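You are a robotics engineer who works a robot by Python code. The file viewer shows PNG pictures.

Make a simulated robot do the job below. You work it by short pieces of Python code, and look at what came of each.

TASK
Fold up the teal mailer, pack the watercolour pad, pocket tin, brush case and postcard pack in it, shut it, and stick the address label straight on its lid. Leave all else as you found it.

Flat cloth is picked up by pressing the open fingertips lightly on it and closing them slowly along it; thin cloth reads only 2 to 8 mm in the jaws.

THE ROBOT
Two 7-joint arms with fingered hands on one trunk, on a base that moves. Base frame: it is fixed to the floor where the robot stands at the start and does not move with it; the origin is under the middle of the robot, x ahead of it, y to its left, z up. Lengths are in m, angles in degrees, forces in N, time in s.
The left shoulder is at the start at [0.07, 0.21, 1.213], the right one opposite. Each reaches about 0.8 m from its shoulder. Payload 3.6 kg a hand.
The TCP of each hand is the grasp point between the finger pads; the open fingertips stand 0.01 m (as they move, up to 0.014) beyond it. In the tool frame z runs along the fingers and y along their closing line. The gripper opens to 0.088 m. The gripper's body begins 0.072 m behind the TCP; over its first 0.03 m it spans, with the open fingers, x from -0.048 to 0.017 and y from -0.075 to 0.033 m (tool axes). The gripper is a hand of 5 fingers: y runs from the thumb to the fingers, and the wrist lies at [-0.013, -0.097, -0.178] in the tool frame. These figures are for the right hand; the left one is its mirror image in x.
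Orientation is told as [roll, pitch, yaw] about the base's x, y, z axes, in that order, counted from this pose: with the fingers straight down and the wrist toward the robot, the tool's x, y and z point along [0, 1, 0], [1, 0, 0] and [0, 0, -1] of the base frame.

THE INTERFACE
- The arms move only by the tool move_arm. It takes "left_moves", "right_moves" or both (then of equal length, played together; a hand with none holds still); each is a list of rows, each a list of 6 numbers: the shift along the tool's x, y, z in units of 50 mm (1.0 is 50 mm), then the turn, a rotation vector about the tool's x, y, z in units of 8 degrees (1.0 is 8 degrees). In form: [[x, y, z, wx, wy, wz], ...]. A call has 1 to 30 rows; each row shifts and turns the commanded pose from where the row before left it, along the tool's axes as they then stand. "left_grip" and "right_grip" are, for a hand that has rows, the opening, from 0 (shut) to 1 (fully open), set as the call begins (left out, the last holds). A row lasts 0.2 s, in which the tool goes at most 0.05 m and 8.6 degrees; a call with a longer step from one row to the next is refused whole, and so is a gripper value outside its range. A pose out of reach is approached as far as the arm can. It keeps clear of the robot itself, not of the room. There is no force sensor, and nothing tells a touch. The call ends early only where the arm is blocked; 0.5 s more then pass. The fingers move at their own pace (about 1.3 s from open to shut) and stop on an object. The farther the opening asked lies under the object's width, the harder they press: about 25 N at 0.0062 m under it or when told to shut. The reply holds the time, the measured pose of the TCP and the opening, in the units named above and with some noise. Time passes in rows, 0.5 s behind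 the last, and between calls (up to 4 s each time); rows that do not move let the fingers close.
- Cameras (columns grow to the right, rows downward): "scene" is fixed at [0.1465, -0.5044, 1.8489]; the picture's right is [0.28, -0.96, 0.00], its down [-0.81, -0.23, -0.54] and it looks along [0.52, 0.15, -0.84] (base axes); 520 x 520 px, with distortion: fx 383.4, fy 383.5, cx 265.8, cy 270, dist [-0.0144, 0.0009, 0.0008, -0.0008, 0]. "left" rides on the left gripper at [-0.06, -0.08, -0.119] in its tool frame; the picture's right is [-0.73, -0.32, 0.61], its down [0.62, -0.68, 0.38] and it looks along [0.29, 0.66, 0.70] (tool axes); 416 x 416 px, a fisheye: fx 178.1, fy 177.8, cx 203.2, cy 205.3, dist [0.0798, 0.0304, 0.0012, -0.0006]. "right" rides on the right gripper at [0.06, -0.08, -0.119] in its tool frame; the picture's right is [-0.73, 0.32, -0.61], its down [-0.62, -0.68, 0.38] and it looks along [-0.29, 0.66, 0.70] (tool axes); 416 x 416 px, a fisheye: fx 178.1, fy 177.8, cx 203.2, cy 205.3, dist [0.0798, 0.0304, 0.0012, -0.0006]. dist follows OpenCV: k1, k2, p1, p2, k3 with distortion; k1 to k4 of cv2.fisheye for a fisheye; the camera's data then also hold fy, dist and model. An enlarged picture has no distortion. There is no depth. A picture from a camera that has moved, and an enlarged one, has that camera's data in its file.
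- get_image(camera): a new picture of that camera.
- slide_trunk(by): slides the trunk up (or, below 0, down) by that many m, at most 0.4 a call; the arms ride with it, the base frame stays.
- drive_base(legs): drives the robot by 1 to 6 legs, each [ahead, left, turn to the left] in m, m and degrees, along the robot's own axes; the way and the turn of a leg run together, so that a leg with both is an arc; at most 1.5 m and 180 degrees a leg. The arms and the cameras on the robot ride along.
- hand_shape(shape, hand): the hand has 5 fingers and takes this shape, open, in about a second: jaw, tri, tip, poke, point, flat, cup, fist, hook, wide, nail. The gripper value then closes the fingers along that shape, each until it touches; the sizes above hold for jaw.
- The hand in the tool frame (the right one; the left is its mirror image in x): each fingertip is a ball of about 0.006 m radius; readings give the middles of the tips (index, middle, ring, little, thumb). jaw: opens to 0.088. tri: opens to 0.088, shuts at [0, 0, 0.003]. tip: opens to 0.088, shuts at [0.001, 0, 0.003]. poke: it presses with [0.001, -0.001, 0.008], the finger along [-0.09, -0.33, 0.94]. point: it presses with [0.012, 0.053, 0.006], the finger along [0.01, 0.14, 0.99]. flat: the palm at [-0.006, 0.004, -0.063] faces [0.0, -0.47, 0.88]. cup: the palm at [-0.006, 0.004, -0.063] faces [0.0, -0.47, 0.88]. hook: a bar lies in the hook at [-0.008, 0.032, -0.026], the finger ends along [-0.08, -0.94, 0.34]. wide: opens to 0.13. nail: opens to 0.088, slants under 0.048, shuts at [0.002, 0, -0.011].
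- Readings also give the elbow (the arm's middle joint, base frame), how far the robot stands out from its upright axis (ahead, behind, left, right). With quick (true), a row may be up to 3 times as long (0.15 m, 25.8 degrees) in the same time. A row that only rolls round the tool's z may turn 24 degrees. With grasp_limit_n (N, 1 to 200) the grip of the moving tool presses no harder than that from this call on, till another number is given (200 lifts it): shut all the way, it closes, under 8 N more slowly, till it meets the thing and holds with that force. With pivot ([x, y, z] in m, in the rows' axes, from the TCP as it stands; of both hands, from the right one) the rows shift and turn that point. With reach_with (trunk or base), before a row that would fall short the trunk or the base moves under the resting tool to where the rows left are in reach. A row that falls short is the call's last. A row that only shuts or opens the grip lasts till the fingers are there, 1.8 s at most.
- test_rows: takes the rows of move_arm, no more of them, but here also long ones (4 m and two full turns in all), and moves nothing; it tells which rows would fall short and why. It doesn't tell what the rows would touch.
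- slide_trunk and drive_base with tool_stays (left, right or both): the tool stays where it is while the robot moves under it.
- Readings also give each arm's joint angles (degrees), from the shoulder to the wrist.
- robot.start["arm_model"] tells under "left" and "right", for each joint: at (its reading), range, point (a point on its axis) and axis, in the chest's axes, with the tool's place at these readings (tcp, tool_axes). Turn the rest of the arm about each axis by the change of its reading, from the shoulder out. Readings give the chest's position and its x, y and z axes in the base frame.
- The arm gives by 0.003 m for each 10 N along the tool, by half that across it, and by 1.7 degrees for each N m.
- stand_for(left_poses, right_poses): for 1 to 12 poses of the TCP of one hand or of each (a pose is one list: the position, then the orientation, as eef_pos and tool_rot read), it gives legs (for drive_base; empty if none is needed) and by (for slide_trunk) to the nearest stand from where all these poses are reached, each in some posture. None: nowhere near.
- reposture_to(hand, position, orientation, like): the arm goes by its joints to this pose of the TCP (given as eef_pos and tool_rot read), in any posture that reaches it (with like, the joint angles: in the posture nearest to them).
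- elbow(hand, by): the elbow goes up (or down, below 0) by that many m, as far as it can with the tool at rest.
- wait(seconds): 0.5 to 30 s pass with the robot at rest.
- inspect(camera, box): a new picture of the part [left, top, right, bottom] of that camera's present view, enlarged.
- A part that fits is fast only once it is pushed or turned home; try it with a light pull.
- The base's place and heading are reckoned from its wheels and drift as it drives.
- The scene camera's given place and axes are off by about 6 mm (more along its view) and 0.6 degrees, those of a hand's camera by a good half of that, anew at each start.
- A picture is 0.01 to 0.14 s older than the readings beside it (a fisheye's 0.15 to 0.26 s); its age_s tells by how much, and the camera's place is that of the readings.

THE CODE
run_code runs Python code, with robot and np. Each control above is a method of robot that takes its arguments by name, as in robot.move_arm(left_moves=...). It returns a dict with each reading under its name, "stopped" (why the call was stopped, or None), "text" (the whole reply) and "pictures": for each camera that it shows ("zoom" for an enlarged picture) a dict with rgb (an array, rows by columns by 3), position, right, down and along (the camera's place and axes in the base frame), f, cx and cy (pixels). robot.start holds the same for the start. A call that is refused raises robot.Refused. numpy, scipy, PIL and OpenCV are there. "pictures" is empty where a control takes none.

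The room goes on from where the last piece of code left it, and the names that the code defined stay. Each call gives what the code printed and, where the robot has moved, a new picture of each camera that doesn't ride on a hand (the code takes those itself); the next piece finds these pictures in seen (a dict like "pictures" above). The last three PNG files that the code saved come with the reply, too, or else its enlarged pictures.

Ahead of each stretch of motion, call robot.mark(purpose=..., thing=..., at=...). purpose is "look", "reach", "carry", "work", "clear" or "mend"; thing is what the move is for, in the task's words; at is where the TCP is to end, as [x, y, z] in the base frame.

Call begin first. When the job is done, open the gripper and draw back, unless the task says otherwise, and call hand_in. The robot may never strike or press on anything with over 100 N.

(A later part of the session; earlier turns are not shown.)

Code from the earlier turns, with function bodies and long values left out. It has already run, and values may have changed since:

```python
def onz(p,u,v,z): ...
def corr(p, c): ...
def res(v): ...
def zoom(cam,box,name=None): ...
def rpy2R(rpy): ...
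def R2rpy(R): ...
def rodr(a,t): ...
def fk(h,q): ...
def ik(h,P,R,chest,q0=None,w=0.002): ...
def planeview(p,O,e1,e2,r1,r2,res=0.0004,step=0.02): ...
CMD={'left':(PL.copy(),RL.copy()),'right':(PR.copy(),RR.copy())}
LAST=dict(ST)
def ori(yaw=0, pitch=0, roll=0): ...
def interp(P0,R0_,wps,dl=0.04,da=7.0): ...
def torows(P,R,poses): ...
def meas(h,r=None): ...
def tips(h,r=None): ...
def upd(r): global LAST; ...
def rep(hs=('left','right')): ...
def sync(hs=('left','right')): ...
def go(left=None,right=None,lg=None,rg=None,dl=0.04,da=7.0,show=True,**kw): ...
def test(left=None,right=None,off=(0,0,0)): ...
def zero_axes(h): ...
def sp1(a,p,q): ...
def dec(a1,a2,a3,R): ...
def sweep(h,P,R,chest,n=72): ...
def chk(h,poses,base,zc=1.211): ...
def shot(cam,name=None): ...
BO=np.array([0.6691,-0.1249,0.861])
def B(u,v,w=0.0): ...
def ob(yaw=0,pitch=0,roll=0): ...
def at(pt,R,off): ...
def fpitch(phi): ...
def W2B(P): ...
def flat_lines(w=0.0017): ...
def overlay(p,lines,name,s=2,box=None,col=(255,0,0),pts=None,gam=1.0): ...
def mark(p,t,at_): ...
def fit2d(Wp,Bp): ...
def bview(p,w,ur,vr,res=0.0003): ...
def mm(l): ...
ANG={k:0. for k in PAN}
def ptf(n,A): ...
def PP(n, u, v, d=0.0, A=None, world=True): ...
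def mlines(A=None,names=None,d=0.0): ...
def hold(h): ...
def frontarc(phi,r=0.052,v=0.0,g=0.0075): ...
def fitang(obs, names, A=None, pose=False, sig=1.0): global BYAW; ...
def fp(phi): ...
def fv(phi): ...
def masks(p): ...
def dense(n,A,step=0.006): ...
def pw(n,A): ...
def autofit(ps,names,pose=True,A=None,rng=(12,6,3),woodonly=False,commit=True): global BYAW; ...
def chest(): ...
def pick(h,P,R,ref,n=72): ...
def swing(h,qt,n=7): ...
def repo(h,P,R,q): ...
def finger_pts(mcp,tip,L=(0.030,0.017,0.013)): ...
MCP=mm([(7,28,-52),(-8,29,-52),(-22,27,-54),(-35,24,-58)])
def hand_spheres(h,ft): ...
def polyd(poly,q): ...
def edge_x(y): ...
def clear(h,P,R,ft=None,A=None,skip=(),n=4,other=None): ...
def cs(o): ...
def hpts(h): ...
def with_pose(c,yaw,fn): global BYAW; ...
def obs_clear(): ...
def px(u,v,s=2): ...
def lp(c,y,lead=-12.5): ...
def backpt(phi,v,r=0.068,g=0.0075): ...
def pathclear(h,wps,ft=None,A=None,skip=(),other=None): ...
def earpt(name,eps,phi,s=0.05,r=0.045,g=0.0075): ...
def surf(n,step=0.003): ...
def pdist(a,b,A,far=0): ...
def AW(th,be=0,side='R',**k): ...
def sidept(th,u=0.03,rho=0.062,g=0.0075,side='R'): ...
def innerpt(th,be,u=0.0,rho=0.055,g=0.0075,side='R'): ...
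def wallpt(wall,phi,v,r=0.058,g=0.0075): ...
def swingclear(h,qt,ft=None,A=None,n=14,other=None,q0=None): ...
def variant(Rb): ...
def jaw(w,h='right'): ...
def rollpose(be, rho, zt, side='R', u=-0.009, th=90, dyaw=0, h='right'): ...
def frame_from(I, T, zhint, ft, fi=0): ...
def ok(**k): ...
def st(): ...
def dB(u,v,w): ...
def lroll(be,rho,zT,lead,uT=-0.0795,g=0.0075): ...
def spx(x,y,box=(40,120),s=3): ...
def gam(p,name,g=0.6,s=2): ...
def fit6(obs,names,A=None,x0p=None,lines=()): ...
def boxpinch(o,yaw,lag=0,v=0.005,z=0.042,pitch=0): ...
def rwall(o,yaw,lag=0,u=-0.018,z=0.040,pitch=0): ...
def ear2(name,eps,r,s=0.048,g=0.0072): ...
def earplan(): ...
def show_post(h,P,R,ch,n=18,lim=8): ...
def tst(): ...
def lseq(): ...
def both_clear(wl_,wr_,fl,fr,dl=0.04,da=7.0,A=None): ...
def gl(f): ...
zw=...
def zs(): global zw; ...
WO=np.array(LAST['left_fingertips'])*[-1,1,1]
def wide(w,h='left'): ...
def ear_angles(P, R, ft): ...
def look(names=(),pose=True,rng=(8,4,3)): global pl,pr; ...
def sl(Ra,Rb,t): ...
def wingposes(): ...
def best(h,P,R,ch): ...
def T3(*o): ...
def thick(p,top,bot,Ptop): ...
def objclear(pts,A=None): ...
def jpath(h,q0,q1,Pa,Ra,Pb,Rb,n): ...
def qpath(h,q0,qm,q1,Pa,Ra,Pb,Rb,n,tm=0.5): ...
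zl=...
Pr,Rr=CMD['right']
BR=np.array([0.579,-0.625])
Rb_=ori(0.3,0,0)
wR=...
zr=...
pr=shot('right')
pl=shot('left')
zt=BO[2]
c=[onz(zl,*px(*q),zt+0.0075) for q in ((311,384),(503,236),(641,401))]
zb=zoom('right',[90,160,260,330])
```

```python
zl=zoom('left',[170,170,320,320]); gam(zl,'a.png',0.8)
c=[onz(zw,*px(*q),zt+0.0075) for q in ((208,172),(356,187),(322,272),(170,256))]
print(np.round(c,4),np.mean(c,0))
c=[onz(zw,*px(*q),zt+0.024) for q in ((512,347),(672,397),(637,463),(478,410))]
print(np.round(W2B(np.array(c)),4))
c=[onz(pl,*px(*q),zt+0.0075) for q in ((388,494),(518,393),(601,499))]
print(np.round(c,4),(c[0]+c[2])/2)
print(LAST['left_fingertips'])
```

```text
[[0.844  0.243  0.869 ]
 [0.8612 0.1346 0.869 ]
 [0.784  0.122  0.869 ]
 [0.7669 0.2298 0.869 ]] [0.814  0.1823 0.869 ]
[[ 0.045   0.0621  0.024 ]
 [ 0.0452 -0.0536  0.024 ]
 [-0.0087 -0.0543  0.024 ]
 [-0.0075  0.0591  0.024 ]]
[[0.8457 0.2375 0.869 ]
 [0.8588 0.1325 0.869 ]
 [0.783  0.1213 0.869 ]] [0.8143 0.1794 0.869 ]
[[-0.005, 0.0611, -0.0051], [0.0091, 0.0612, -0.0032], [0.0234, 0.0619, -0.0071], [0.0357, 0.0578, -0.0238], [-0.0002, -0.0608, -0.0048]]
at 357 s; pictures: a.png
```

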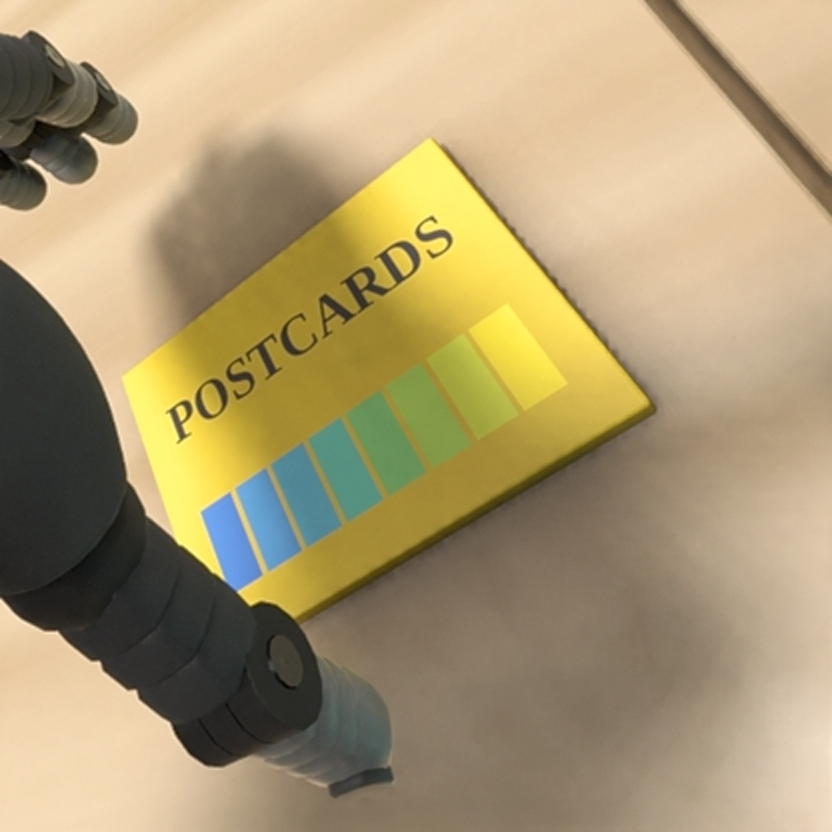

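```python
sync()
RL=ori(7.2,-0.8,0); PLc=np.array([0.8138,0.179,0.8712]); RR=ori(0.5,-1.0,0); PRb=np.array([0.5792,-0.622,0.8722])
wl_=[(PLc+[0,0,0.014],RL,0.025),(PLc,RL,0.007)]; wr_=[(PRb+[0,0,0.012],RR,0.01),(PRb,RR,0.006)]
if ok(left=wl_,right=wr_):
    mark('reach','brush case and postcard pack',PRb)
    go(left=wl_,right=wr_,lg=0.094/0.13,rg=0.05/0.088)
    print(np.round(tips('left')-[0,0,zt],4)); print(np.round(tips('right')-[0,0,zt],4))
    zl=zoom('left',[150,130,330,310]); gam(zl,'a.png',0.8); zr=zoom('right',[90,140,270,320]); gam(zr,'b.png',0.8)
```

```text
left pos [0.8168 0.1817 0.8729] rpy [0.3, -0.5, 7.0] err mm [3.  2.7 1.7] deg [ 0.3  0.3 -0.2] w 0.0956 q [79.8, 32.5, -116.7, 66.7, 50.4, -35.9, 74.0]
right pos [ 0.579  -0.6248  0.8748] rpy [0.2, -1.0, 0.7] err mm [-0.2 -2.8  2.6] deg [0.2 0.  0.2] w 0.0495 q [69.9, 86.7, -112.3, 79.3, 131.5, -12.8, -41.4]
t 358.5 stopped None chest [0.162, -0.053, 1.2673] base [0.1589, -0.0532, -0.1]
[[0.8692 0.1821 0.0104]
 [0.8679 0.1977 0.01  ]
 [0.8662 0.2109 0.013 ]
 [0.8631 0.2234 0.0301]
 [0.7647 0.1759 0.0106]]
[[ 0.61   -0.6188  0.0113]
 [ 0.6105 -0.6335  0.0109]
 [ 0.6118 -0.6482  0.0129]
 [ 0.6118 -0.6601  0.0242]
 [ 0.5481 -0.6252  0.0107]]
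at 359 s; pictures: scene, a.png, b.png
```

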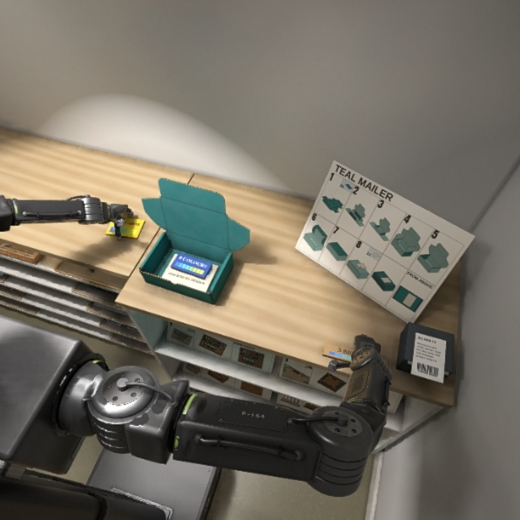

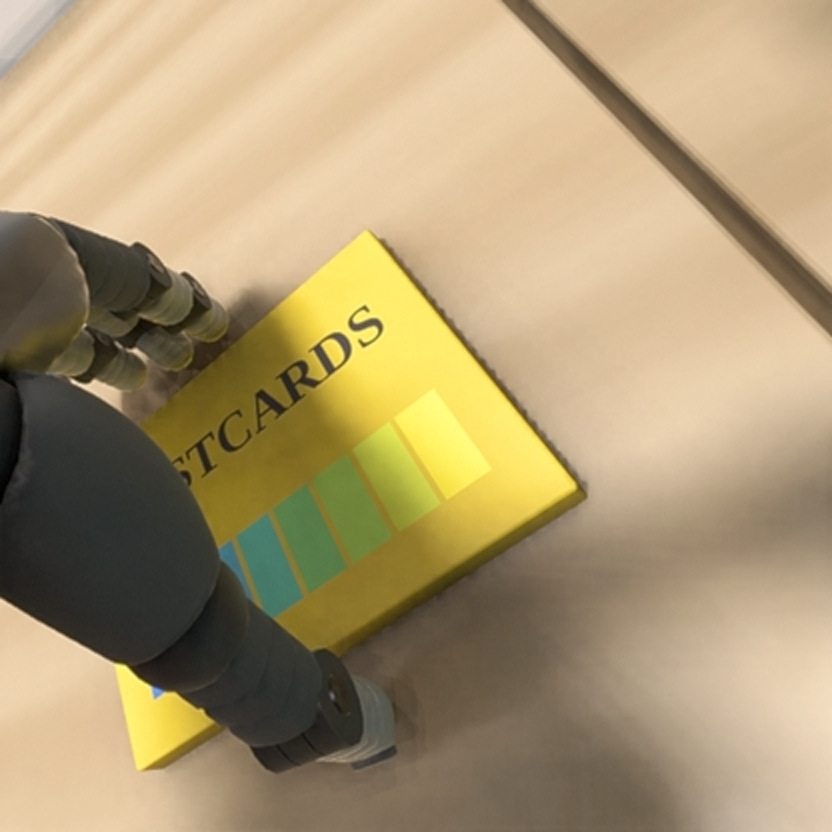

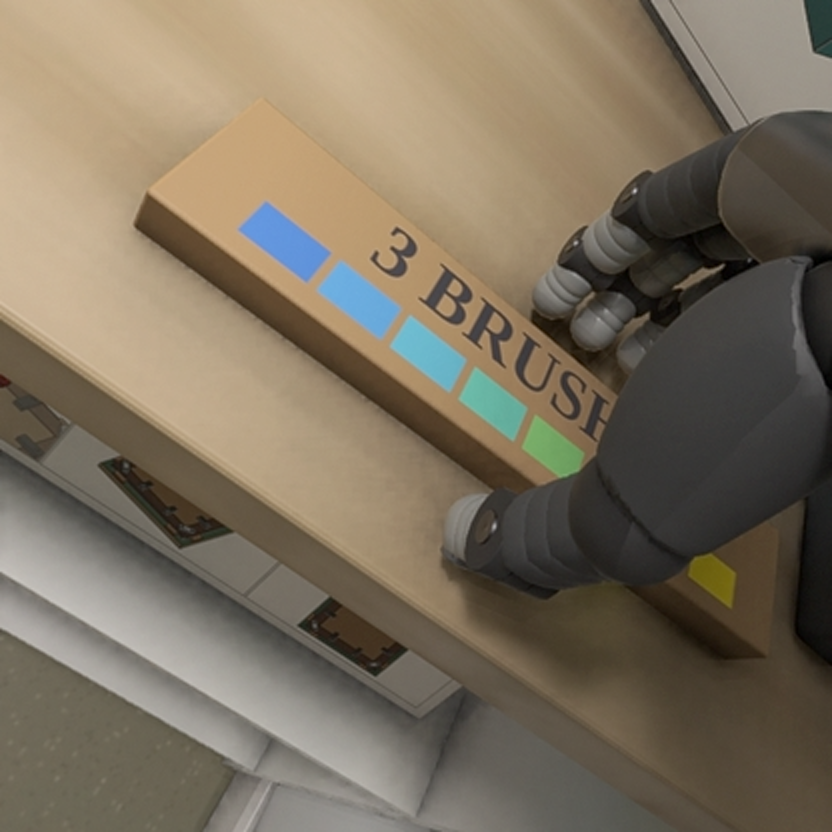

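```python
go(left=[(CMD['left'][0]+[-0.003,-0.002,-0.0035],ori(7.3,-1.1,-0.2))],right=[(CMD['right'][0]+[0,0.001,-0.0035],None)],show=False)
print(np.round(tips('left')-[0,0,zt],4)); print(np.round(tips('right')-[0,0,zt],4))
go(left=hold('left'),right=hold('right'),lg=0.0,rg=0.0,grasp_limit_n=12)
print(np.round(tips('left')-[0,0,zt],4)); print(np.round(tips('right')-[0,0,zt],4))
zl=zoom('left',[150,130,330,310]); gam(zl,'a.png',0.8); zr=zoom('right',[90,140,270,320]); gam(zr,'b.png',0.8)
```

```text
[[0.8646 0.1793 0.0073]
 [0.8636 0.1939 0.0059]
 [0.8619 0.2072 0.0087]
 [0.8586 0.2198 0.0257]
 [0.7595 0.1718 0.0061]]
[[ 0.6105 -0.6151  0.0084]
 [ 0.611  -0.6298  0.008 ]
 [ 0.6123 -0.6445  0.01  ]
 [ 0.6123 -0.6564  0.0213]
 [ 0.5486 -0.6215  0.0078]]
left pos [0.8131 0.1793 0.8701] rpy [-0.3, -1.1, 7.0] err mm [2.3 2.3 2.4] deg [-0.1 -0.  -0.3] w 0.0747 q [79.0, 33.0, -116.2, 67.7, 47.8, -35.7, 76.3]
right pos [ 0.5791 -0.621   0.8718] rpy [0.2, -1.0, 0.7] err mm [-0.1  0.   3.1] deg [0.2 0.  0.2] w 0.0292 q [69.3, 86.3, -112.2, 79.2, 132.4, -12.2, -42.2]
t 360.9 stopped None chest [0.1613, -0.0531, 1.2673] base [0.1589, -0.0532, -0.1]
[[0.856  0.1793 0.0054]
 [0.8541 0.1935 0.007 ]
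 [0.8517 0.2067 0.0096]
 [0.8467 0.2205 0.022 ]
 [0.7715 0.1736 0.0045]]
[[ 0.5996 -0.6153  0.0078]
 [ 0.5996 -0.6302  0.0074]
 [ 0.5983 -0.643   0.0111]
 [ 0.5962 -0.6568  0.02  ]
 [ 0.5583 -0.6208  0.0073]]
at 361 s; pictures: scene, a.png, b.png
```

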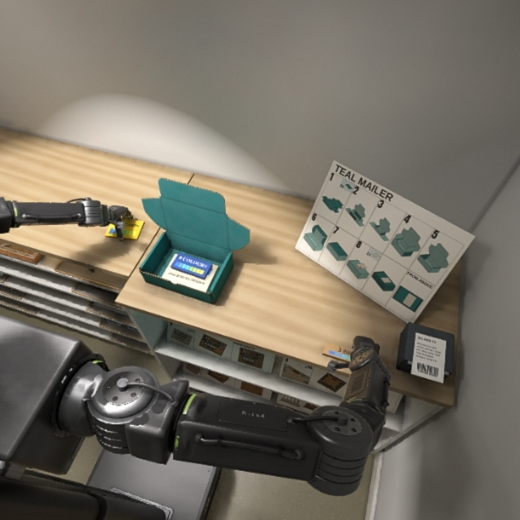

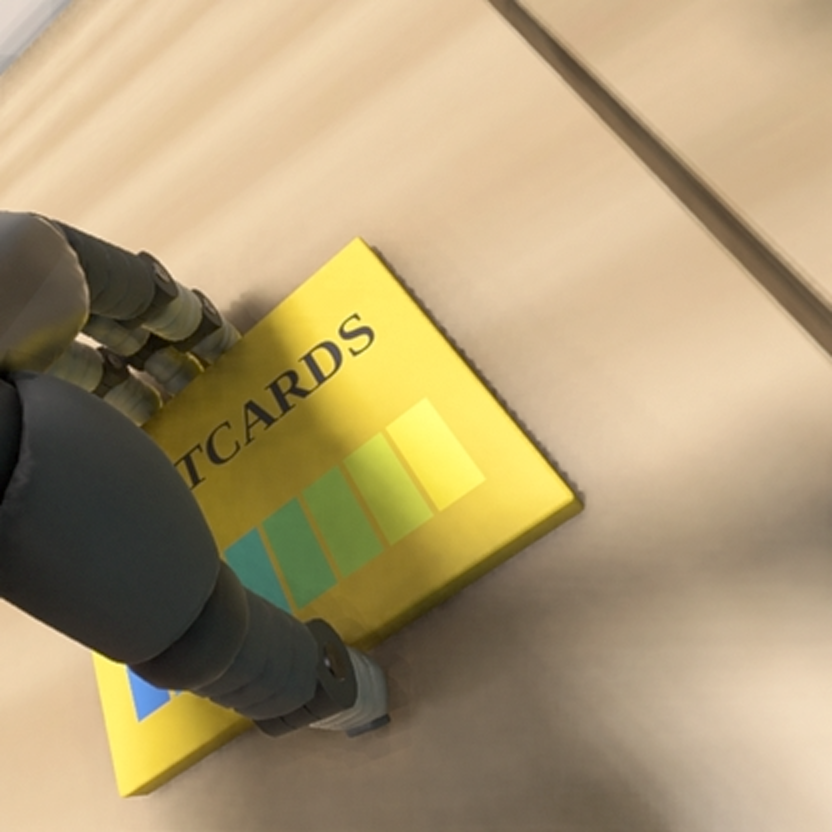

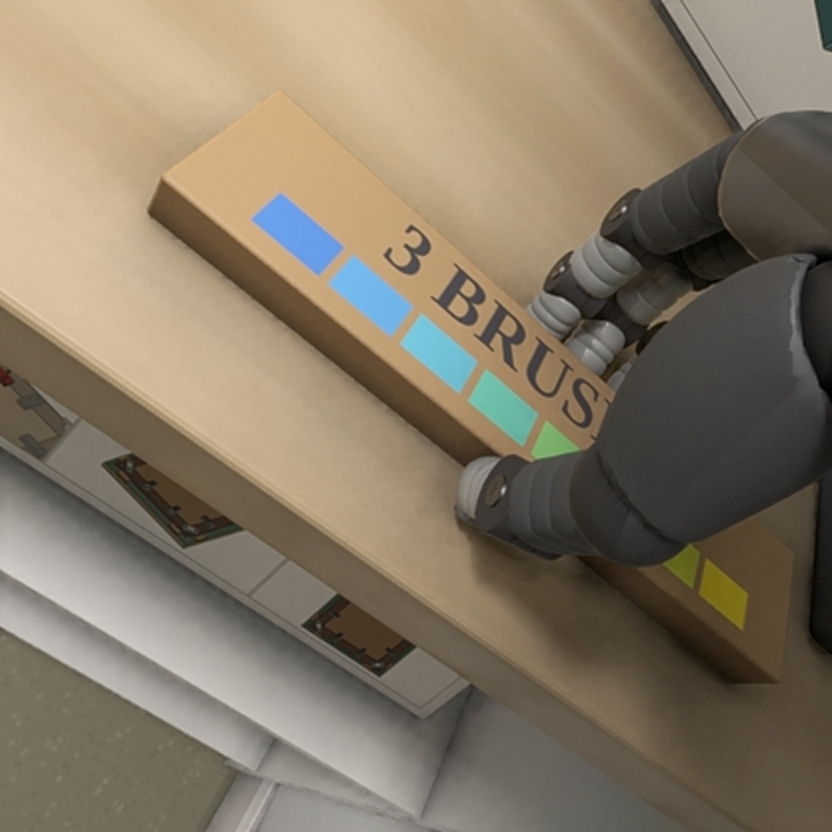

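```python
c=[onz(zr,*px(*q),zt+0.0127) for q in ((280,92),(161,180),(783,657))]
print(np.round(c,4),(c[0]+c[2])/2,np.degrees(np.arctan2(-(c[1]-c[2])[0],(c[1]-c[2])[1])))
Pm,Rm=meas('right'); brush_in=np.array([Rm.T@(x-Pm) for x in c]); print(np.round(brush_in,4))
c=[onz(zl,*px(*q),zt+0.0075) for q in ((359,238),(579,497),(121,795))]
print(np.round(c,4),(c[0]+c[2])/2,np.degrees(np.arctan2(-(c[2]-c[1])[0],(c[2]-c[1])[1])))
Pm,Rm=meas('left'); post_in=np.array([Rm.T@(x-Pm) for x in c]); print(np.round(post_in,4))
RR2=ob(0,-1,0)
wr_=[(CMD['right'][0]+[0,0.003,0.025],None,0.0125),(np.array([0.60,-0.57,0.95]),ori(0,-1,0),0.03),(np.array([0.655,-0.40,0.985]),ori(-1,-1,0)),(B(-0.025,-0.10,0.118),RR2),(B(-0.028,-0.02,0.108),RR2,0.03),(B(-0.030,0.002,0.092),RR2,0.015)]
wl_=[(CMD['left'][0]+[0,0,0.022],None,0.008),(np.array([0.795,0.18,0.93]),ori(5,-1,0),0.015),(np.array([0.74,0.17,0.975]),ob(0,-1,0),0.015)]
print(ok(left=wl_,right=wr_))
both_clear(wl_,wr_,LAST['left_fingertips'],LAST['right_fingertips'])
def brushpts(P,R): 
    a,b,c_=brush_in; g=[b+(a-b)*s+(c_-b)*t+np.array([0,0,h_]) for s in (0,1) for t in np.linspace(0,1,9) for h_ in (0,0.0127)]
    return P+np.array(g)@R.T
print([objclear(brushpts(P,R)) for P,R in interp(*CMD['right'],wr_)][-9:])
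```

```text
[[ 0.5964 -0.5412  0.8742]
 [ 0.5629 -0.5398  0.8742]
 [ 0.5625 -0.7111  0.8742]] [ 0.5795 -0.6261  0.8742] -0.1303994915693001
[[ 0.0796  0.0183 -0.0018]
 [ 0.0814 -0.0152 -0.0024]
 [-0.0898 -0.0177 -0.003 ]]
[[0.8513 0.1321 0.869 ]
 [0.7761 0.1202 0.869 ]
 [0.7612 0.2283 0.869 ]] [0.8062 0.1802 0.869 ] 7.897633448333278
[[-0.0515  0.0321  0.002 ]
 [-0.0541 -0.0439  0.0005]
 [ 0.0549 -0.0456 -0.0001]]
Traceback (most recent call last):
  File "code191", line 10, in <module>
    print(ok(left=wl_,right=wr_))
          ~~^^^^^^^^^^^^^^^^^^^^
  File "code109", line 5, in ok
    t=test(**{h:w_}); g=t.startswith('every row')
  File "code15", line 60, in test
    if W[h] is not None: a[h+'_moves']=torows(*CMD[h],[(np.array(w[0])-off,w[1]) for w in W[h]])
                                       ~~~~~~^^^^^^^^^^^^^^^^^^^^^^^^^^^^^^^^^^^^^^^^^^^^^^^^^^^
  File "code15", line 22, in torows
    rows.append([float(x) for x in np.r_[R.T@(P1-P)/0.05,np.degrees(Rot.from_matrix(R.T@R1).as_rotvec())/8]])
                                                                                    ~~~^~~
ValueError: matmul: Input operand 1 does not have enough dimensions (has 0, gufunc core with signature (n?,k),(k,m?)->(n?,m?) requires 1)
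at 361 s; pictures: none, as the robot has not moved
```

```python
zl2=zoom('left',[150,130,330,310])
overlay(zl2,[],'a.png',2,pts=tips('left'),gam=0.7)
z3=zoom('scene',[95,205,155,250]); overlay(z3,[],'b.png',2,pts=tips('left'))
print(zl['position'],zl2['position'],zl['along'],zl2['along'],zl['f'],zl2['f'],zl['cx'],zl2['cx'])
for z_ in (zl,zl2):
    c=[onz(z_,*px(*q),zt+0.0075) for q in ((359,238),(579,497),(121,795))]; print(np.round(c,4))
```

```text
[0.7397 0.11   0.9878] [0.7397 0.11   0.9878] [ 0.6285  0.367  -0.6858] [ 0.6285  0.367  -0.6858] 334.2 334.2 114.4 114.4
[[0.8513 0.1321 0.869 ]
 [0.7761 0.1202 0.869 ]
 [0.7612 0.2283 0.869 ]]
[[0.8513 0.1321 0.869 ]
 [0.7761 0.1202 0.869 ]
 [0.7612 0.2283 0.869 ]]
at 361 s; pictures: a.png, b.png
```

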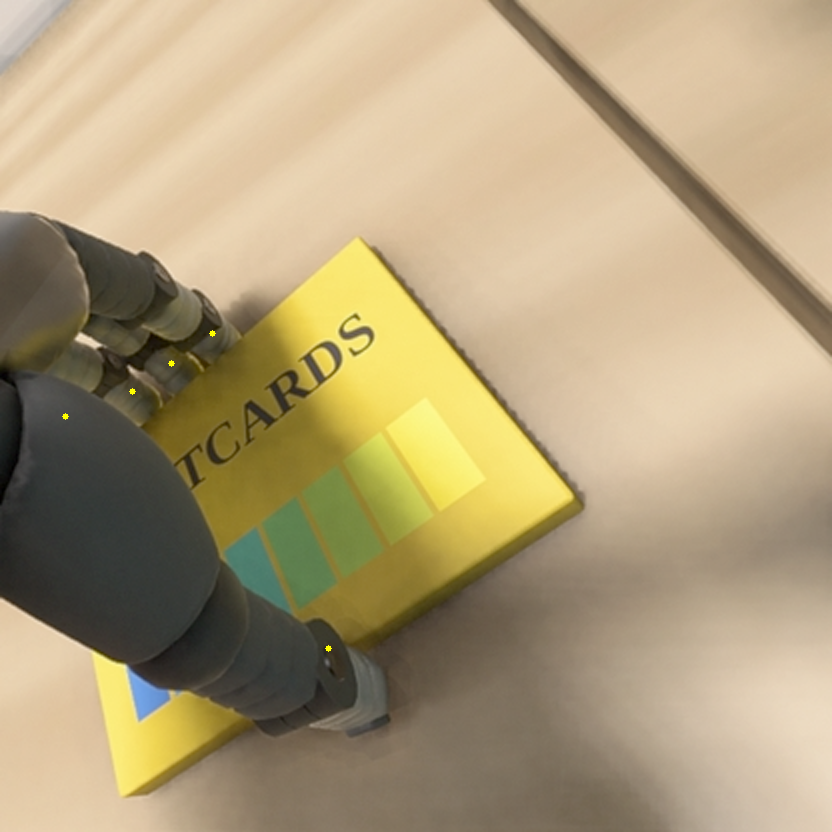

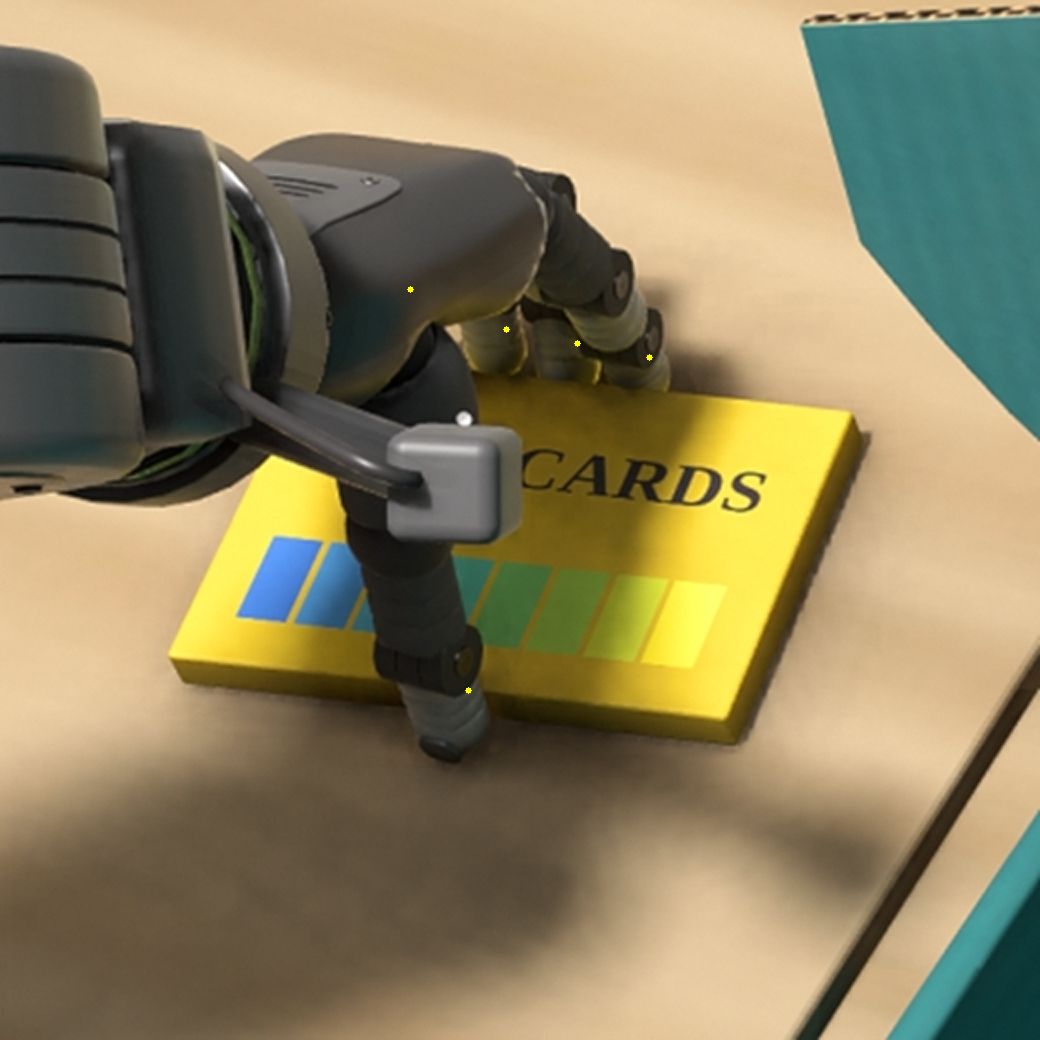

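```python
def fill(h,w):
    out=[];R=CMD[h][1]
    for x in w:
        R=R if x[1] is None else x[1]; out.append((np.array(x[0]),R)+tuple(x[2:]))
    return out
wl_=fill('left',wl_); wr_=fill('right',wr_)
print(ok(left=wl_,right=wr_))
both_clear(wl_,wr_,LAST['left_fingertips'],LAST['right_fingertips'])
def brushpts(P,R): 
    a,b,c_=brush_in; g=[b+(a-b)*s+(c_-b)*t+np.array([0,0,h_]) for s in (0,1) for t in np.linspace(0,1,9) for h_ in (0,0.0127)]
    return P+np.array(g)@R.T
def postpts(P,R): 
    a,b,c_=post_in; g=[b+(a-b)*s+(c_-b)*t+np.array([0,0,h_]) for s in np.linspace(0,1,5) for t in np.linspace(0,1,7) for h_ in (0,0.0075)]
    return P+np.array(g)@R.T
print([objclear(brushpts(P,R)) for P,R in interp(*CMD['right'],wr_)][-11:])
print([objclear(postpts(P,R)) for P,R in interp(*CMD['left'],wl_)])
```

```text
True
0 L table/th4:3  R table/th4:6 sideR/cam:362
1 L table/th4:10  R table/th4:14 sideR/cam:362
2 L table/th4:18  R table/th4:23 sideR/cam:363
3 L table/th4:31  R table/th4:42 sideR/cam:350
4 L table/th4:45  R table/th4:60 dustR/idx1:336
5 L table/th4:58  R table/th4:79 dustR/idx1:318
6 L table/th4:67  R table/th4:86 dustR/idx1:282
7 L table/th4:76  R table/th4:93 dustR/idx1:247
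8 L table/th4:85  R table/th4:100 dustR/idx2:212
9 L dustL/idx1:91  R table/th4:107 dustR/idx2:177
10 L dustL/idx2:90  R table/th4:114 dustR/idx2:143
11 L dustL/idx2:90  R table/th4:113 dustR/idx2:115
12 L dustL/idx2:90  R dustR/idx2:90 table/th4:112
13 L dustL/idx2:90  R dustR/idx2:72 sideR/idx6:86
14 L dustL/idx2:90  R sideR/idx6:57 stripR/idx6:57
15 L dustL/idx2:90  R sideR/idx6:35 stripR/idx6:35
16 L dustL/idx2:90  R stripR/mid6:31 innerR/mid6:31
17 L dustL/idx2:90  R stripR/ring6:33 innerR/ring6:33
18 L dustL/idx2:90  R front/th4:39 stripR/lit6:43
19 L dustL/idx2:90  R front/th4:35 stripR/lit6:58
20 L dustL/idx2:90  R front/th4:29 stripR/lit6:62
21 L dustL/idx2:90  R front/th4:24 lid/idx2:69
['sideR 81', 'sideR 50', 'sideR 30', 'stripR 28', 'sideR 27', 'innerR 26', 'stripR 23', 'sideR 20', 'stripR 16', 'stripR 10', 'stripR 13']
['sideL 101', 'sideL 101', 'sideL 101', 'dustL 96', 'dustL 90', 'dustL 84', 'dustL 79', 'dustL 73', 'dustL 66', 'dustL 61', 'dustL 58']
at 361 s; pictures: scene
```

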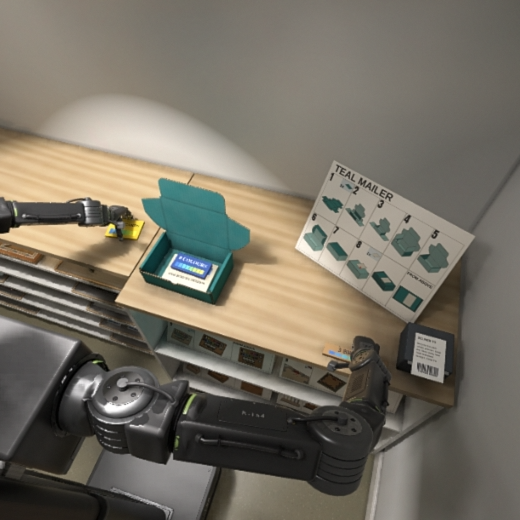

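```python
mark('carry','brush case',B(-0.031,0.004,0.0215))
go(left=wl_,right=wr_)
look(None)
zr=zoom('right',[70,110,290,330]); overlay(zr,mlines(ANG),'o3.png',2,pts=tips('right'),gam=0.7)
```

```text
left pos [0.7429 0.1738 0.9758] rpy [-0.1, -0.5, -4.0] err mm [2.9 3.8 0.8] deg [-0.1  0.5 -0.1] w 0.0759 q [95.8, 50.0, -119.1, 100.0, 50.3, -43.7, 69.3]
right pos [ 0.6703 -0.0929  0.9562] rpy [0.0, -1.0, -3.6] err mm [-2.4 -0.1  2.7] deg [-0.  -0.   0.3] w 0.0264 q [87.4, 24.3, -112.6, 108.0, 39.6, -72.7, 103.6]
t 367.0 stopped None chest [0.1626, -0.0524, 1.2695] base [0.1589, -0.0532, -0.1]
at 367 s; pictures: scene, o.png, o2.png, o3.png
```

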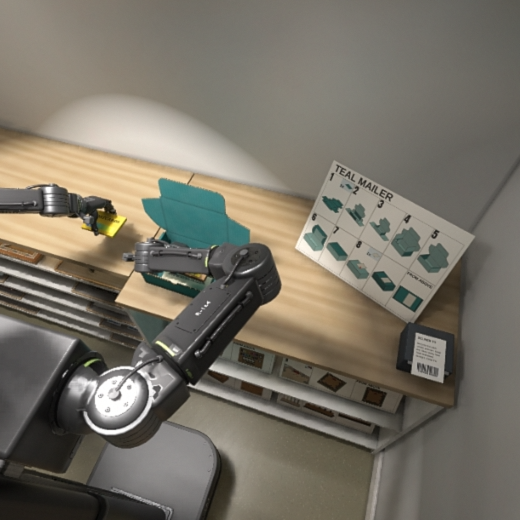

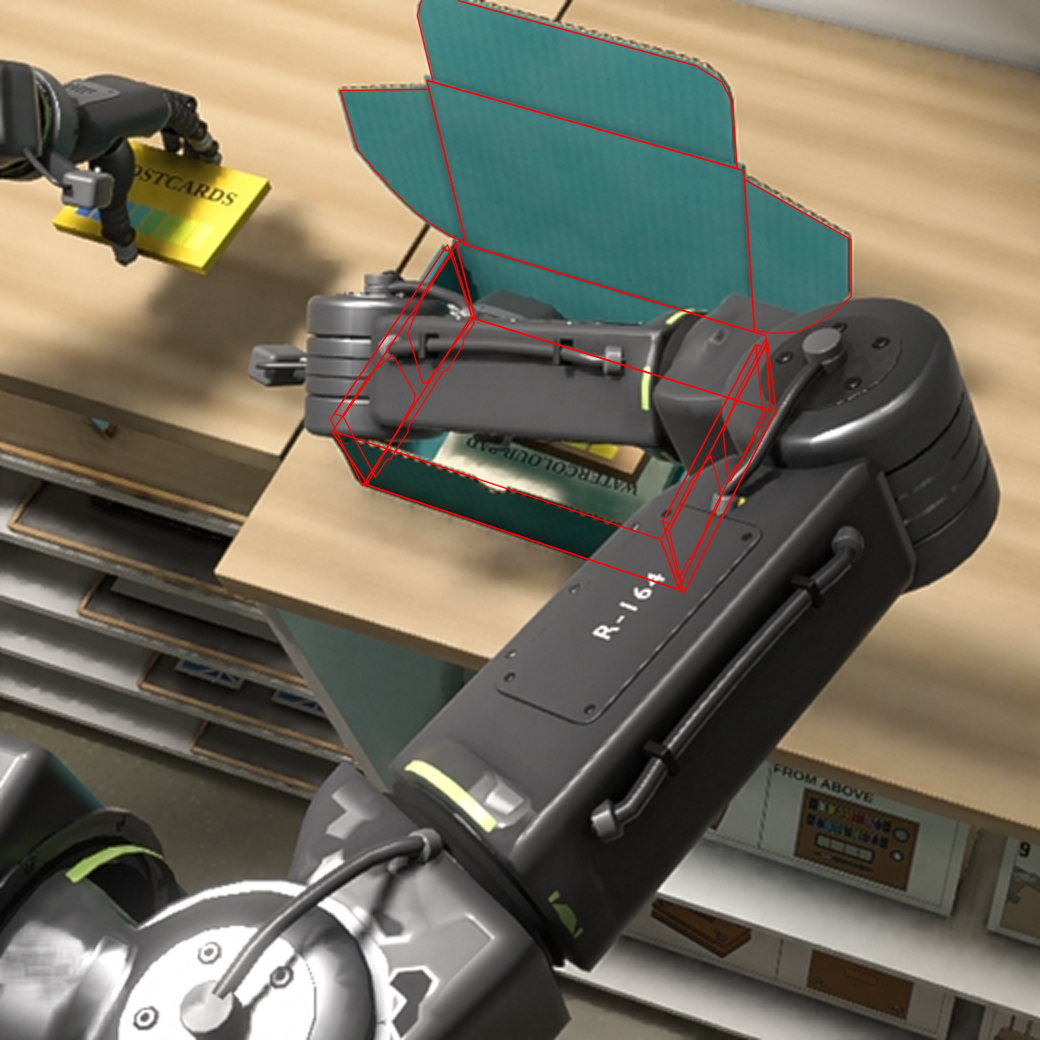

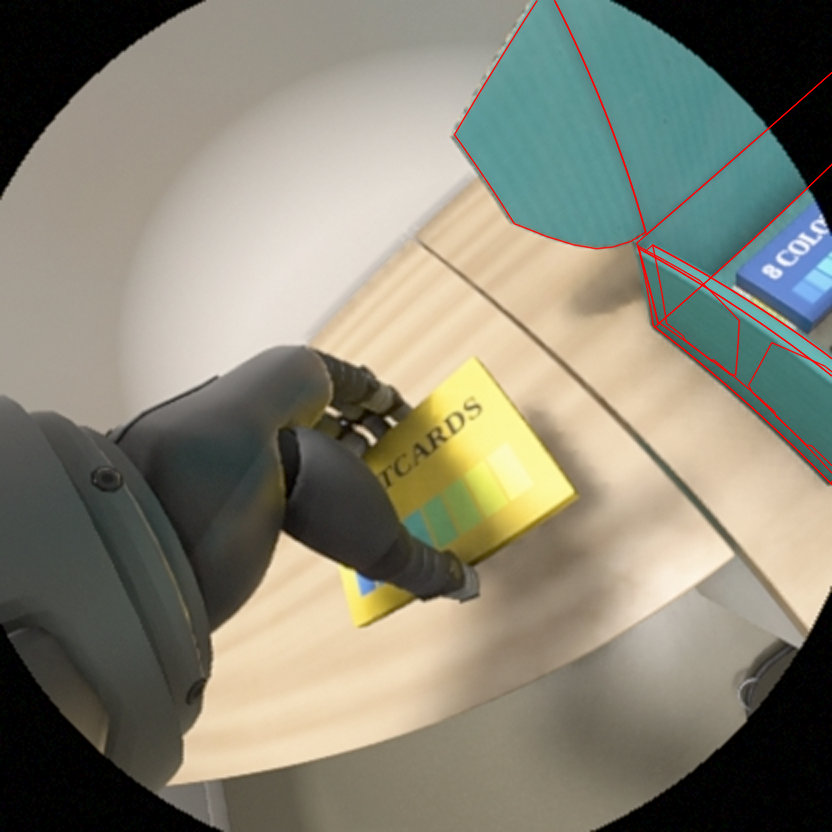

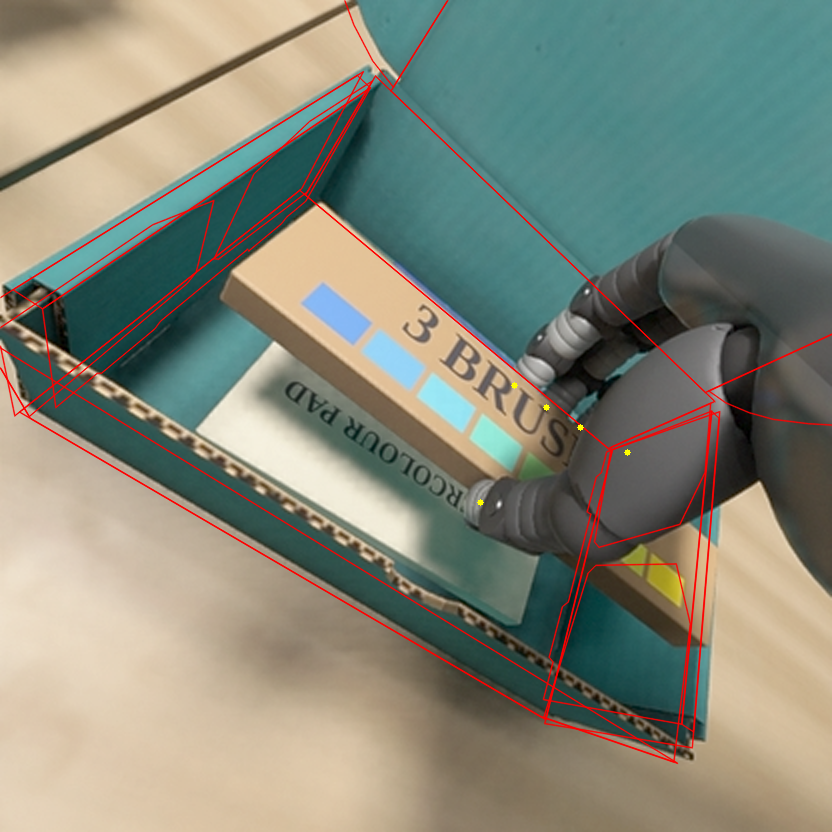

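```python
print(np.round(W2B(np.array([onz(zr,*px(*q),zt+0.074) for q in ((5,318),(200,445),(380,562),(520,645),(690,755))])),4))
print(np.round(W2B(np.array([onz(zr,*px(*q),zt+0.0113) for q in ((197,429),(522,624))])),4))
Pm,Rm=meas('right'); print(np.round(W2B(np.array([onz(zr,*px(*q),Pm[2]+0.0024) for q in ((321,203),(232,270),(709,626))])),4)); st()
e=meas('right')[0]-CMD['right'][0]
tg=B(-0.0295,0.005,0.0222)-e
wr_=[(B(-0.028,0.005,0.045)-e,RR2,0.02),(tg,RR2,0.008)]
print(ok(right=wr_), pathclear('right',wr_))
```

```text
[[-0.0733  0.11    0.074 ]
 [-0.074   0.0645  0.074 ]
 [-0.0748  0.0121  0.074 ]
 [-0.0737 -0.0377  0.074 ]
 [-0.0745 -0.1157  0.074 ]]
[[-0.0512  0.0712  0.0113]
 [-0.047  -0.0797  0.0113]]
[[-0.0125  0.0824  0.0971]
 [-0.0457  0.0839  0.0971]
 [-0.045  -0.0903  0.0971]]
left [[64.7, 267.4, 110.7], [64.6, 281.7, 112.3], [63.9, 295.1, 114.9], [60.7, 309.3, 127.5], [-21.4, 272.2, 111.0]]
right [[-13.9, 5.8, 91.5], [-13.3, -7.6, 92.1], [-13.4, -20.4, 95.5], [-16.6, -34.1, 104.7], [-53.5, 0.5, 91.0]]
True base/th4:7 at 5/6
at 367 s; pictures: scene
```

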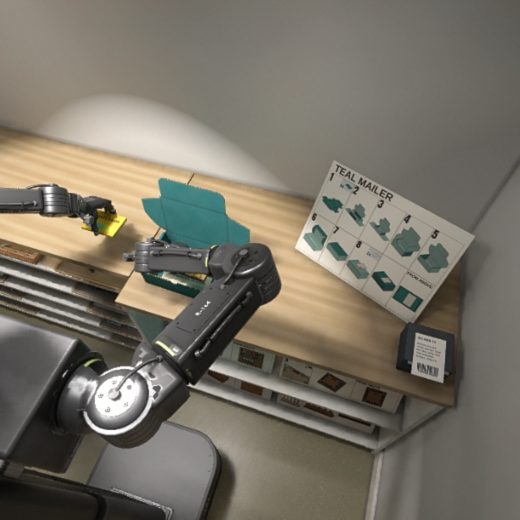

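```python
tg=B(-0.0325,0.005,0.0218)-e
wr_=[(B(-0.0315,0.005,0.045)-e,RR2,0.02),(tg,RR2,0.008)]
go(right=wr_); st()
pr=shot('right'); zr=zoom('right',[70,110,290,330]); overlay(zr,mlines(ANG),'o3.png',2,pts=tips('right'),gam=0.7)
zl=zoom('left',[286,40,416,220]); gam(zl,'a.png',0.7)
```

```text
right pos [ 0.6725 -0.0905  0.8868] rpy [0.1, -1.0, -3.6] err mm [-0.2 -1.   6.2] deg [ 0.1 -0.   0.3] w 0.0265 q [80.8, 20.8, -116.8, 100.2, 32.8, -67.8, 107.0]
t 368.7 stopped None chest [0.1625, -0.0506, 1.2644] base [0.1589, -0.0532, -0.1]
left [[64.3, 267.2, 111.0], [64.2, 281.5, 112.6], [63.5, 294.9, 115.3], [60.2, 309.1, 127.9], [-21.8, 272.0, 110.6]]
right [[-11.9, 8.3, 22.1], [-11.2, -5.1, 22.7], [-11.3, -17.9, 26.1], [-14.5, -31.6, 35.2], [-51.5, 3.1, 21.6]]
at 369 s; pictures: scene, o3.png, a.png
```

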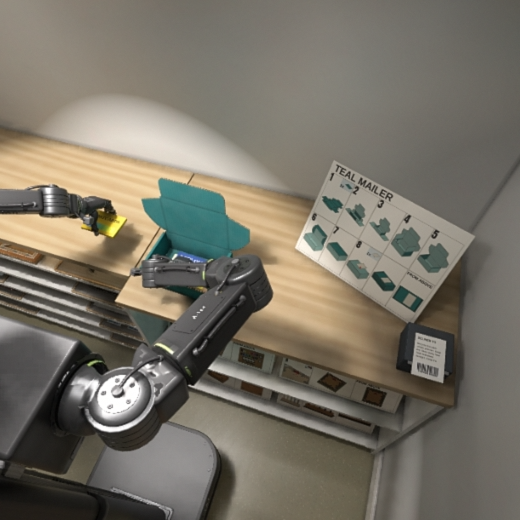

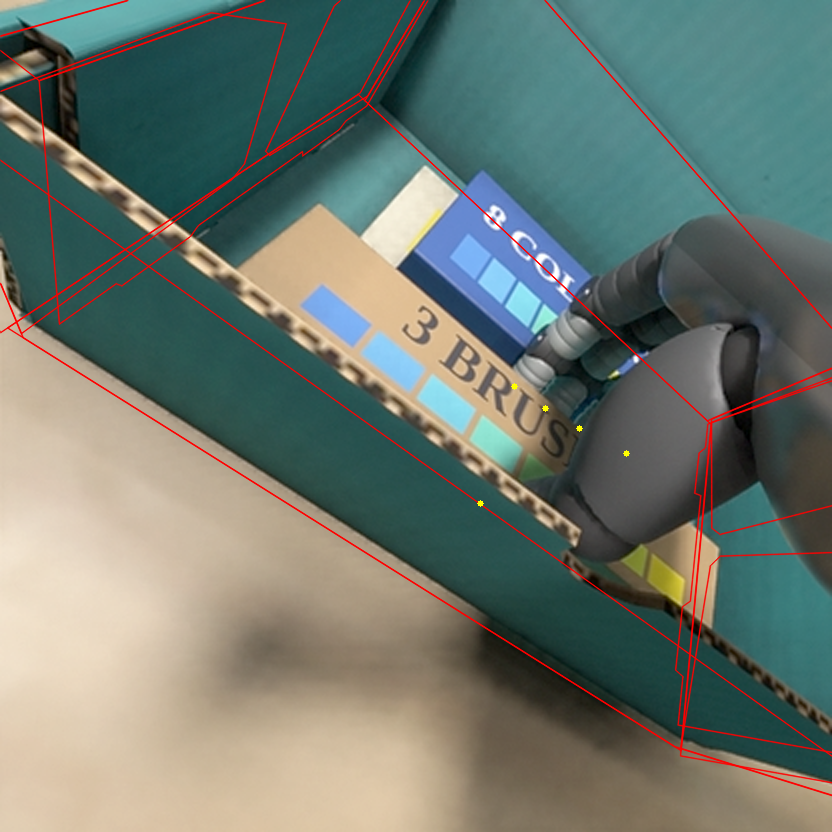

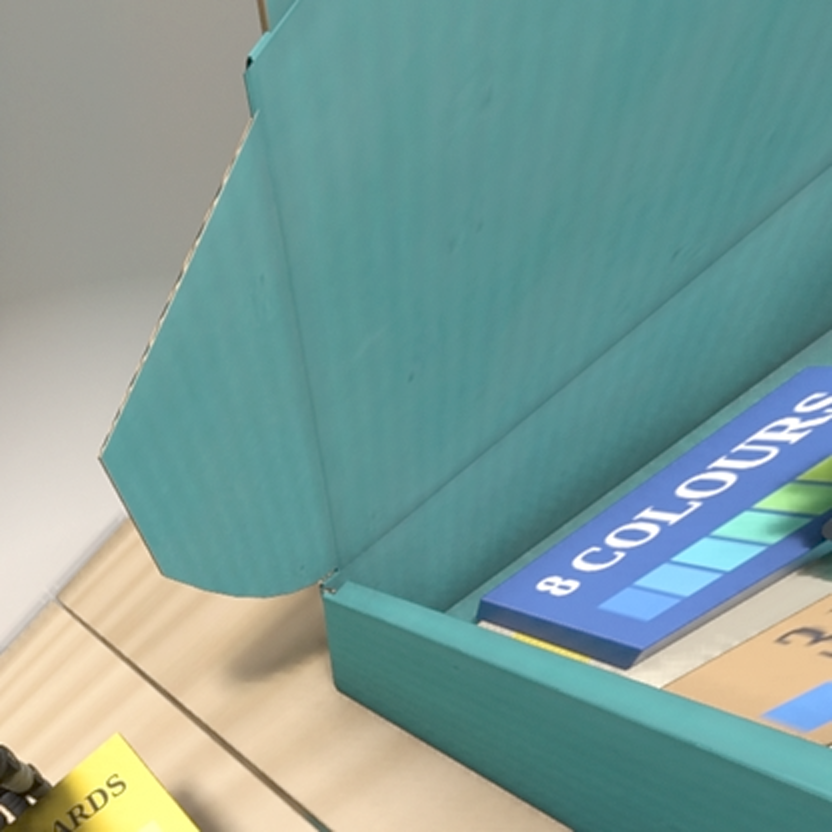

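```python
print(np.round(finger_pts(MCP[0],jaw(0.088)[0],np.array((0.030,0.017,0.013))),4))
print(np.round(finger_pts(MCP[1],WO[1],np.array((0.030,0.017,0.013))),4))
HS={1:'left',-1:'right'}
def flap_pose(sg,th,e=None,s=0.085,l=0.018,hd=20,pit=-50,roll=0,lead=0.0,gap=0.0,A0=None):
    # pose of the hand whose index finger holds the dust flap at th; e = lid elevation
    A=dict(A0 or ANG); n='dustL' if sg>0 else 'dustR'; A[n]=th
    if e is not None: A['lid']=A['back']-e
    R=ob(-sg*hd,pit,roll); ft=jaw(0.088,HS[sg])
    if th<=90-hd:
        E=PP(n,0.1465+s,sg*0.1675,0,A); h_=dB(np.cos(np.radians(hd)),-sg*np.sin(np.radians(hd)),0); n_=dB(-np.sin(np.radians(hd)),-sg*np.cos(np.radians(hd)),0)
        T=E+l*h_-(0.0072+gap)*n_
    else: T=PP(n,0.1465+s,sg*(0.1675-l),-(0.0072+gap),A)
    T=T+dB(-lead,0,0)
    return at(T,R,ft[0]),A
ch=chest()
for sg in (1,-1):
    for th,e_ in ((0,None),(40,None),(70,None),(95,None),(95,60),(95,38)):
        for pit in (-50,) if e_ is None else (-50,-30):
            (P,R),A=flap_pose(sg,th,e_,pit=pit); A['tuck']=55; A['dustL']=A['dustR']=th
            print(sg,th,e_,pit,np.round(P,3),cs(clear(HS[sg],P,R,jaw(0.088,HS[sg]),A,n=3)),best(HS[sg],P,R,ch))
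```

```text
[[ 0.007   0.028  -0.052 ]
 [ 0.0065  0.0366 -0.0397]
 [ 0.006   0.0452 -0.0274]
 [ 0.0057  0.0473 -0.0192]
 [ 0.0054  0.0494 -0.011 ]
 [ 0.0052  0.0492 -0.0045]
 [ 0.005   0.049   0.002 ]]
[[-0.008   0.029  -0.052 ]
 [-0.0083  0.0415 -0.0437]
 [-0.0086  0.054  -0.0354]
 [-0.0088  0.0589 -0.0284]
 [-0.009   0.0637 -0.0215]
 [-0.0091  0.0657 -0.0153]
 [-0.0092  0.0677 -0.0091]]
1 0 None -50 [0.79  0.082 0.986] dustL/idx3:-1 lid/idx6:62 sideL/cam:70 mg 50 [20, 29, -30, 94, 13, -11, 21] e[0.35 0.3  1.01] | mg 39 [58, 47, -90, 94, 125, 32, -53] e[0.43 0.37 1.14]
1 40 None -50 [0.747 0.069 0.989] dustL/idx3:-1 lid/idx6:48 sideL/th4:60 mg 40 [9, 23, -20, 104, 23, -17, 2] e[0.3  0.27 0.99] | mg 35 [55, 50, -90, 104, 129, 38, -61] e[0.41 0.38 1.14]
1 70 None -50 [0.725 0.043 0.991] dustL/idx3:-1 stripL/th4:34 sideL/th4:34 mg 35 [4, 13, -16, 109, 26, -22, -11] e[0.28 0.22 0.97] | mg 31 [54, 49, -90, 109, 133, 43, -68] e[0.41 0.37 1.13]
1 95 None -50 [0.718 0.023 0.99 ] dustL/idx6:-0 stripL/th4:15 sideL/th4:15 mg 35 [3, 12, -18, 109, 19, -22, -6] e[0.27 0.21 0.96] | mg 29 [53, 46, -90, 109, 135, 45, -71] e[0.42 0.36 1.12]
1 95 60 -50 [0.684 0.025 0.964] dustL/idx6:-0 sideL/th4:11 stripL/th2:12 mg 32 [-4, 12, -18, 112, 19, -17, -8] e[0.24 0.22 0.96] | mg 32 [25, 44, -63, 112, 129, 35, -85] e[0.34 0.35 1.05]
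1 95 60 -30 [0.675 0.03  0.978] dustL/idx6:-0 sideL/th4:22 stripL/th4:23 mg 23 [1, 4, -12, 121, 15, -55, -10] e[0.27 0.18 0.96] | mg 1 [-1, -21, 4, 121, -163, 62, 140] e[0.26 0.05 0.98]
1 95 38 -50 [0.666 0.027 0.931] dustL/idx6:-0 sideL/th4:11 feL/th4:14 mg 35 [-8, 12, -18, 109, 26, -11, -16] e[0.21 0.22 0.96] | mg 35 [4, 33, -41, 109, 125, 21, -97] e[0.27 0.31 1.  ]
1 95 38 -30 [0.657 0.031 0.945] dustL/idx6:-0 sideL/mid6:22 stripL/mid6:22 mg 24 [-5, 4, -12, 120, 16, -48, -12] e[0.23 0.18 0.96] | mg 5 [93, 34, -141, 120, 159, 61, -53] e[0.49 0.32 1.26]
-1 0 None -50 [ 0.765 -0.286  0.986] dustR/idx3:-1 lid/idx6:62 sideR/cam:70 mg 45 [42, 59, -72, 99, -60, -29, 127] e[ 0.36 -0.51  1.14] | mg 44 [42, 59, -72, 99, 120, 29, -53] e[ 0.36 -0.51  1.14]
-1 40 None -50 [ 0.724 -0.267  0.989] dustR/idx3:-1 lid/idx6:48 sideR/th4:60 mg 35 [52, 64, -90, 109, -56, -41, 126] e[ 0.36 -0.52  1.17] | mg 35 [52, 64, -90, 109, 124, 41, -54] e[ 0.36 -0.52  1.17]
-1 70 None -50 [ 0.706 -0.238  0.991] dustR/idx3:-1 sideR/th4:34 stripR/th4:34 mg 30 [50, 62, -89, 114, -52, -45, 119] e[ 0.36 -0.52  1.16] | mg 30 [50, 62, -89, 114, 128, 46, -61] e[ 0.36 -0.52  1.16]
-1 95 None -50 [ 0.702 -0.218  0.99 ] dustR/idx6:-0 stripR/th4:15 sideR/th4:15 mg 29 [50, 59, -90, 115, -50, -48, 116] e[ 0.37 -0.51  1.15] | mg 29 [50, 59, -90, 115, 130, 48, -64] e[ 0.37 -0.51  1.15]
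-1 95 60 -50 [ 0.668 -0.215  0.964] dustR/idx6:-0 sideR/th4:11 stripR/th2:12 mg 27 [43, 60, -89, 117, -56, -52, 117] e[ 0.35 -0.51  1.14] | mg 27 [43, 60, -89, 117, 124, 52, -63] e[ 0.35 -0.51  1.14]
-1 95 60 -30 [ 0.658 -0.218  0.978] dustR/idx6:-0 sideR/th4:22 stripR/th4:23 mg 18 [74, 62, -112, 126, -17, -50, 102] e[ 0.39 -0.52  1.21] | mg 7 [-3, -16, 13, 126, -157, 64, 142] e[ 0.24 -0.18  0.97]
-1 95 38 -50 [ 0.65  -0.214  0.931] dustR/idx6:-0 sideR/th4:11 feR/th4:14 mg 30 [23, 57, -71, 114, -65, -46, 116] e[ 0.31 -0.5   1.09] | mg 30 [23, 57, -71, 114, 115, 46, -64] e[ 0.31 -0.5   1.09]
-1 95 38 -30 [ 0.64  -0.217  0.945] dustR/idx6:-0 sideR/mid6:22 stripR/mid6:22 mg 19 [67, 62, -111, 125, -25, -52, 105] e[ 0.38 -0.52  1.19] | mg 11 [82, 57, -129, 125, 153, 56, -65] e[ 0.41 -0.51  1.22]
at 369 s; pictures: none, as the robot has not moved
```

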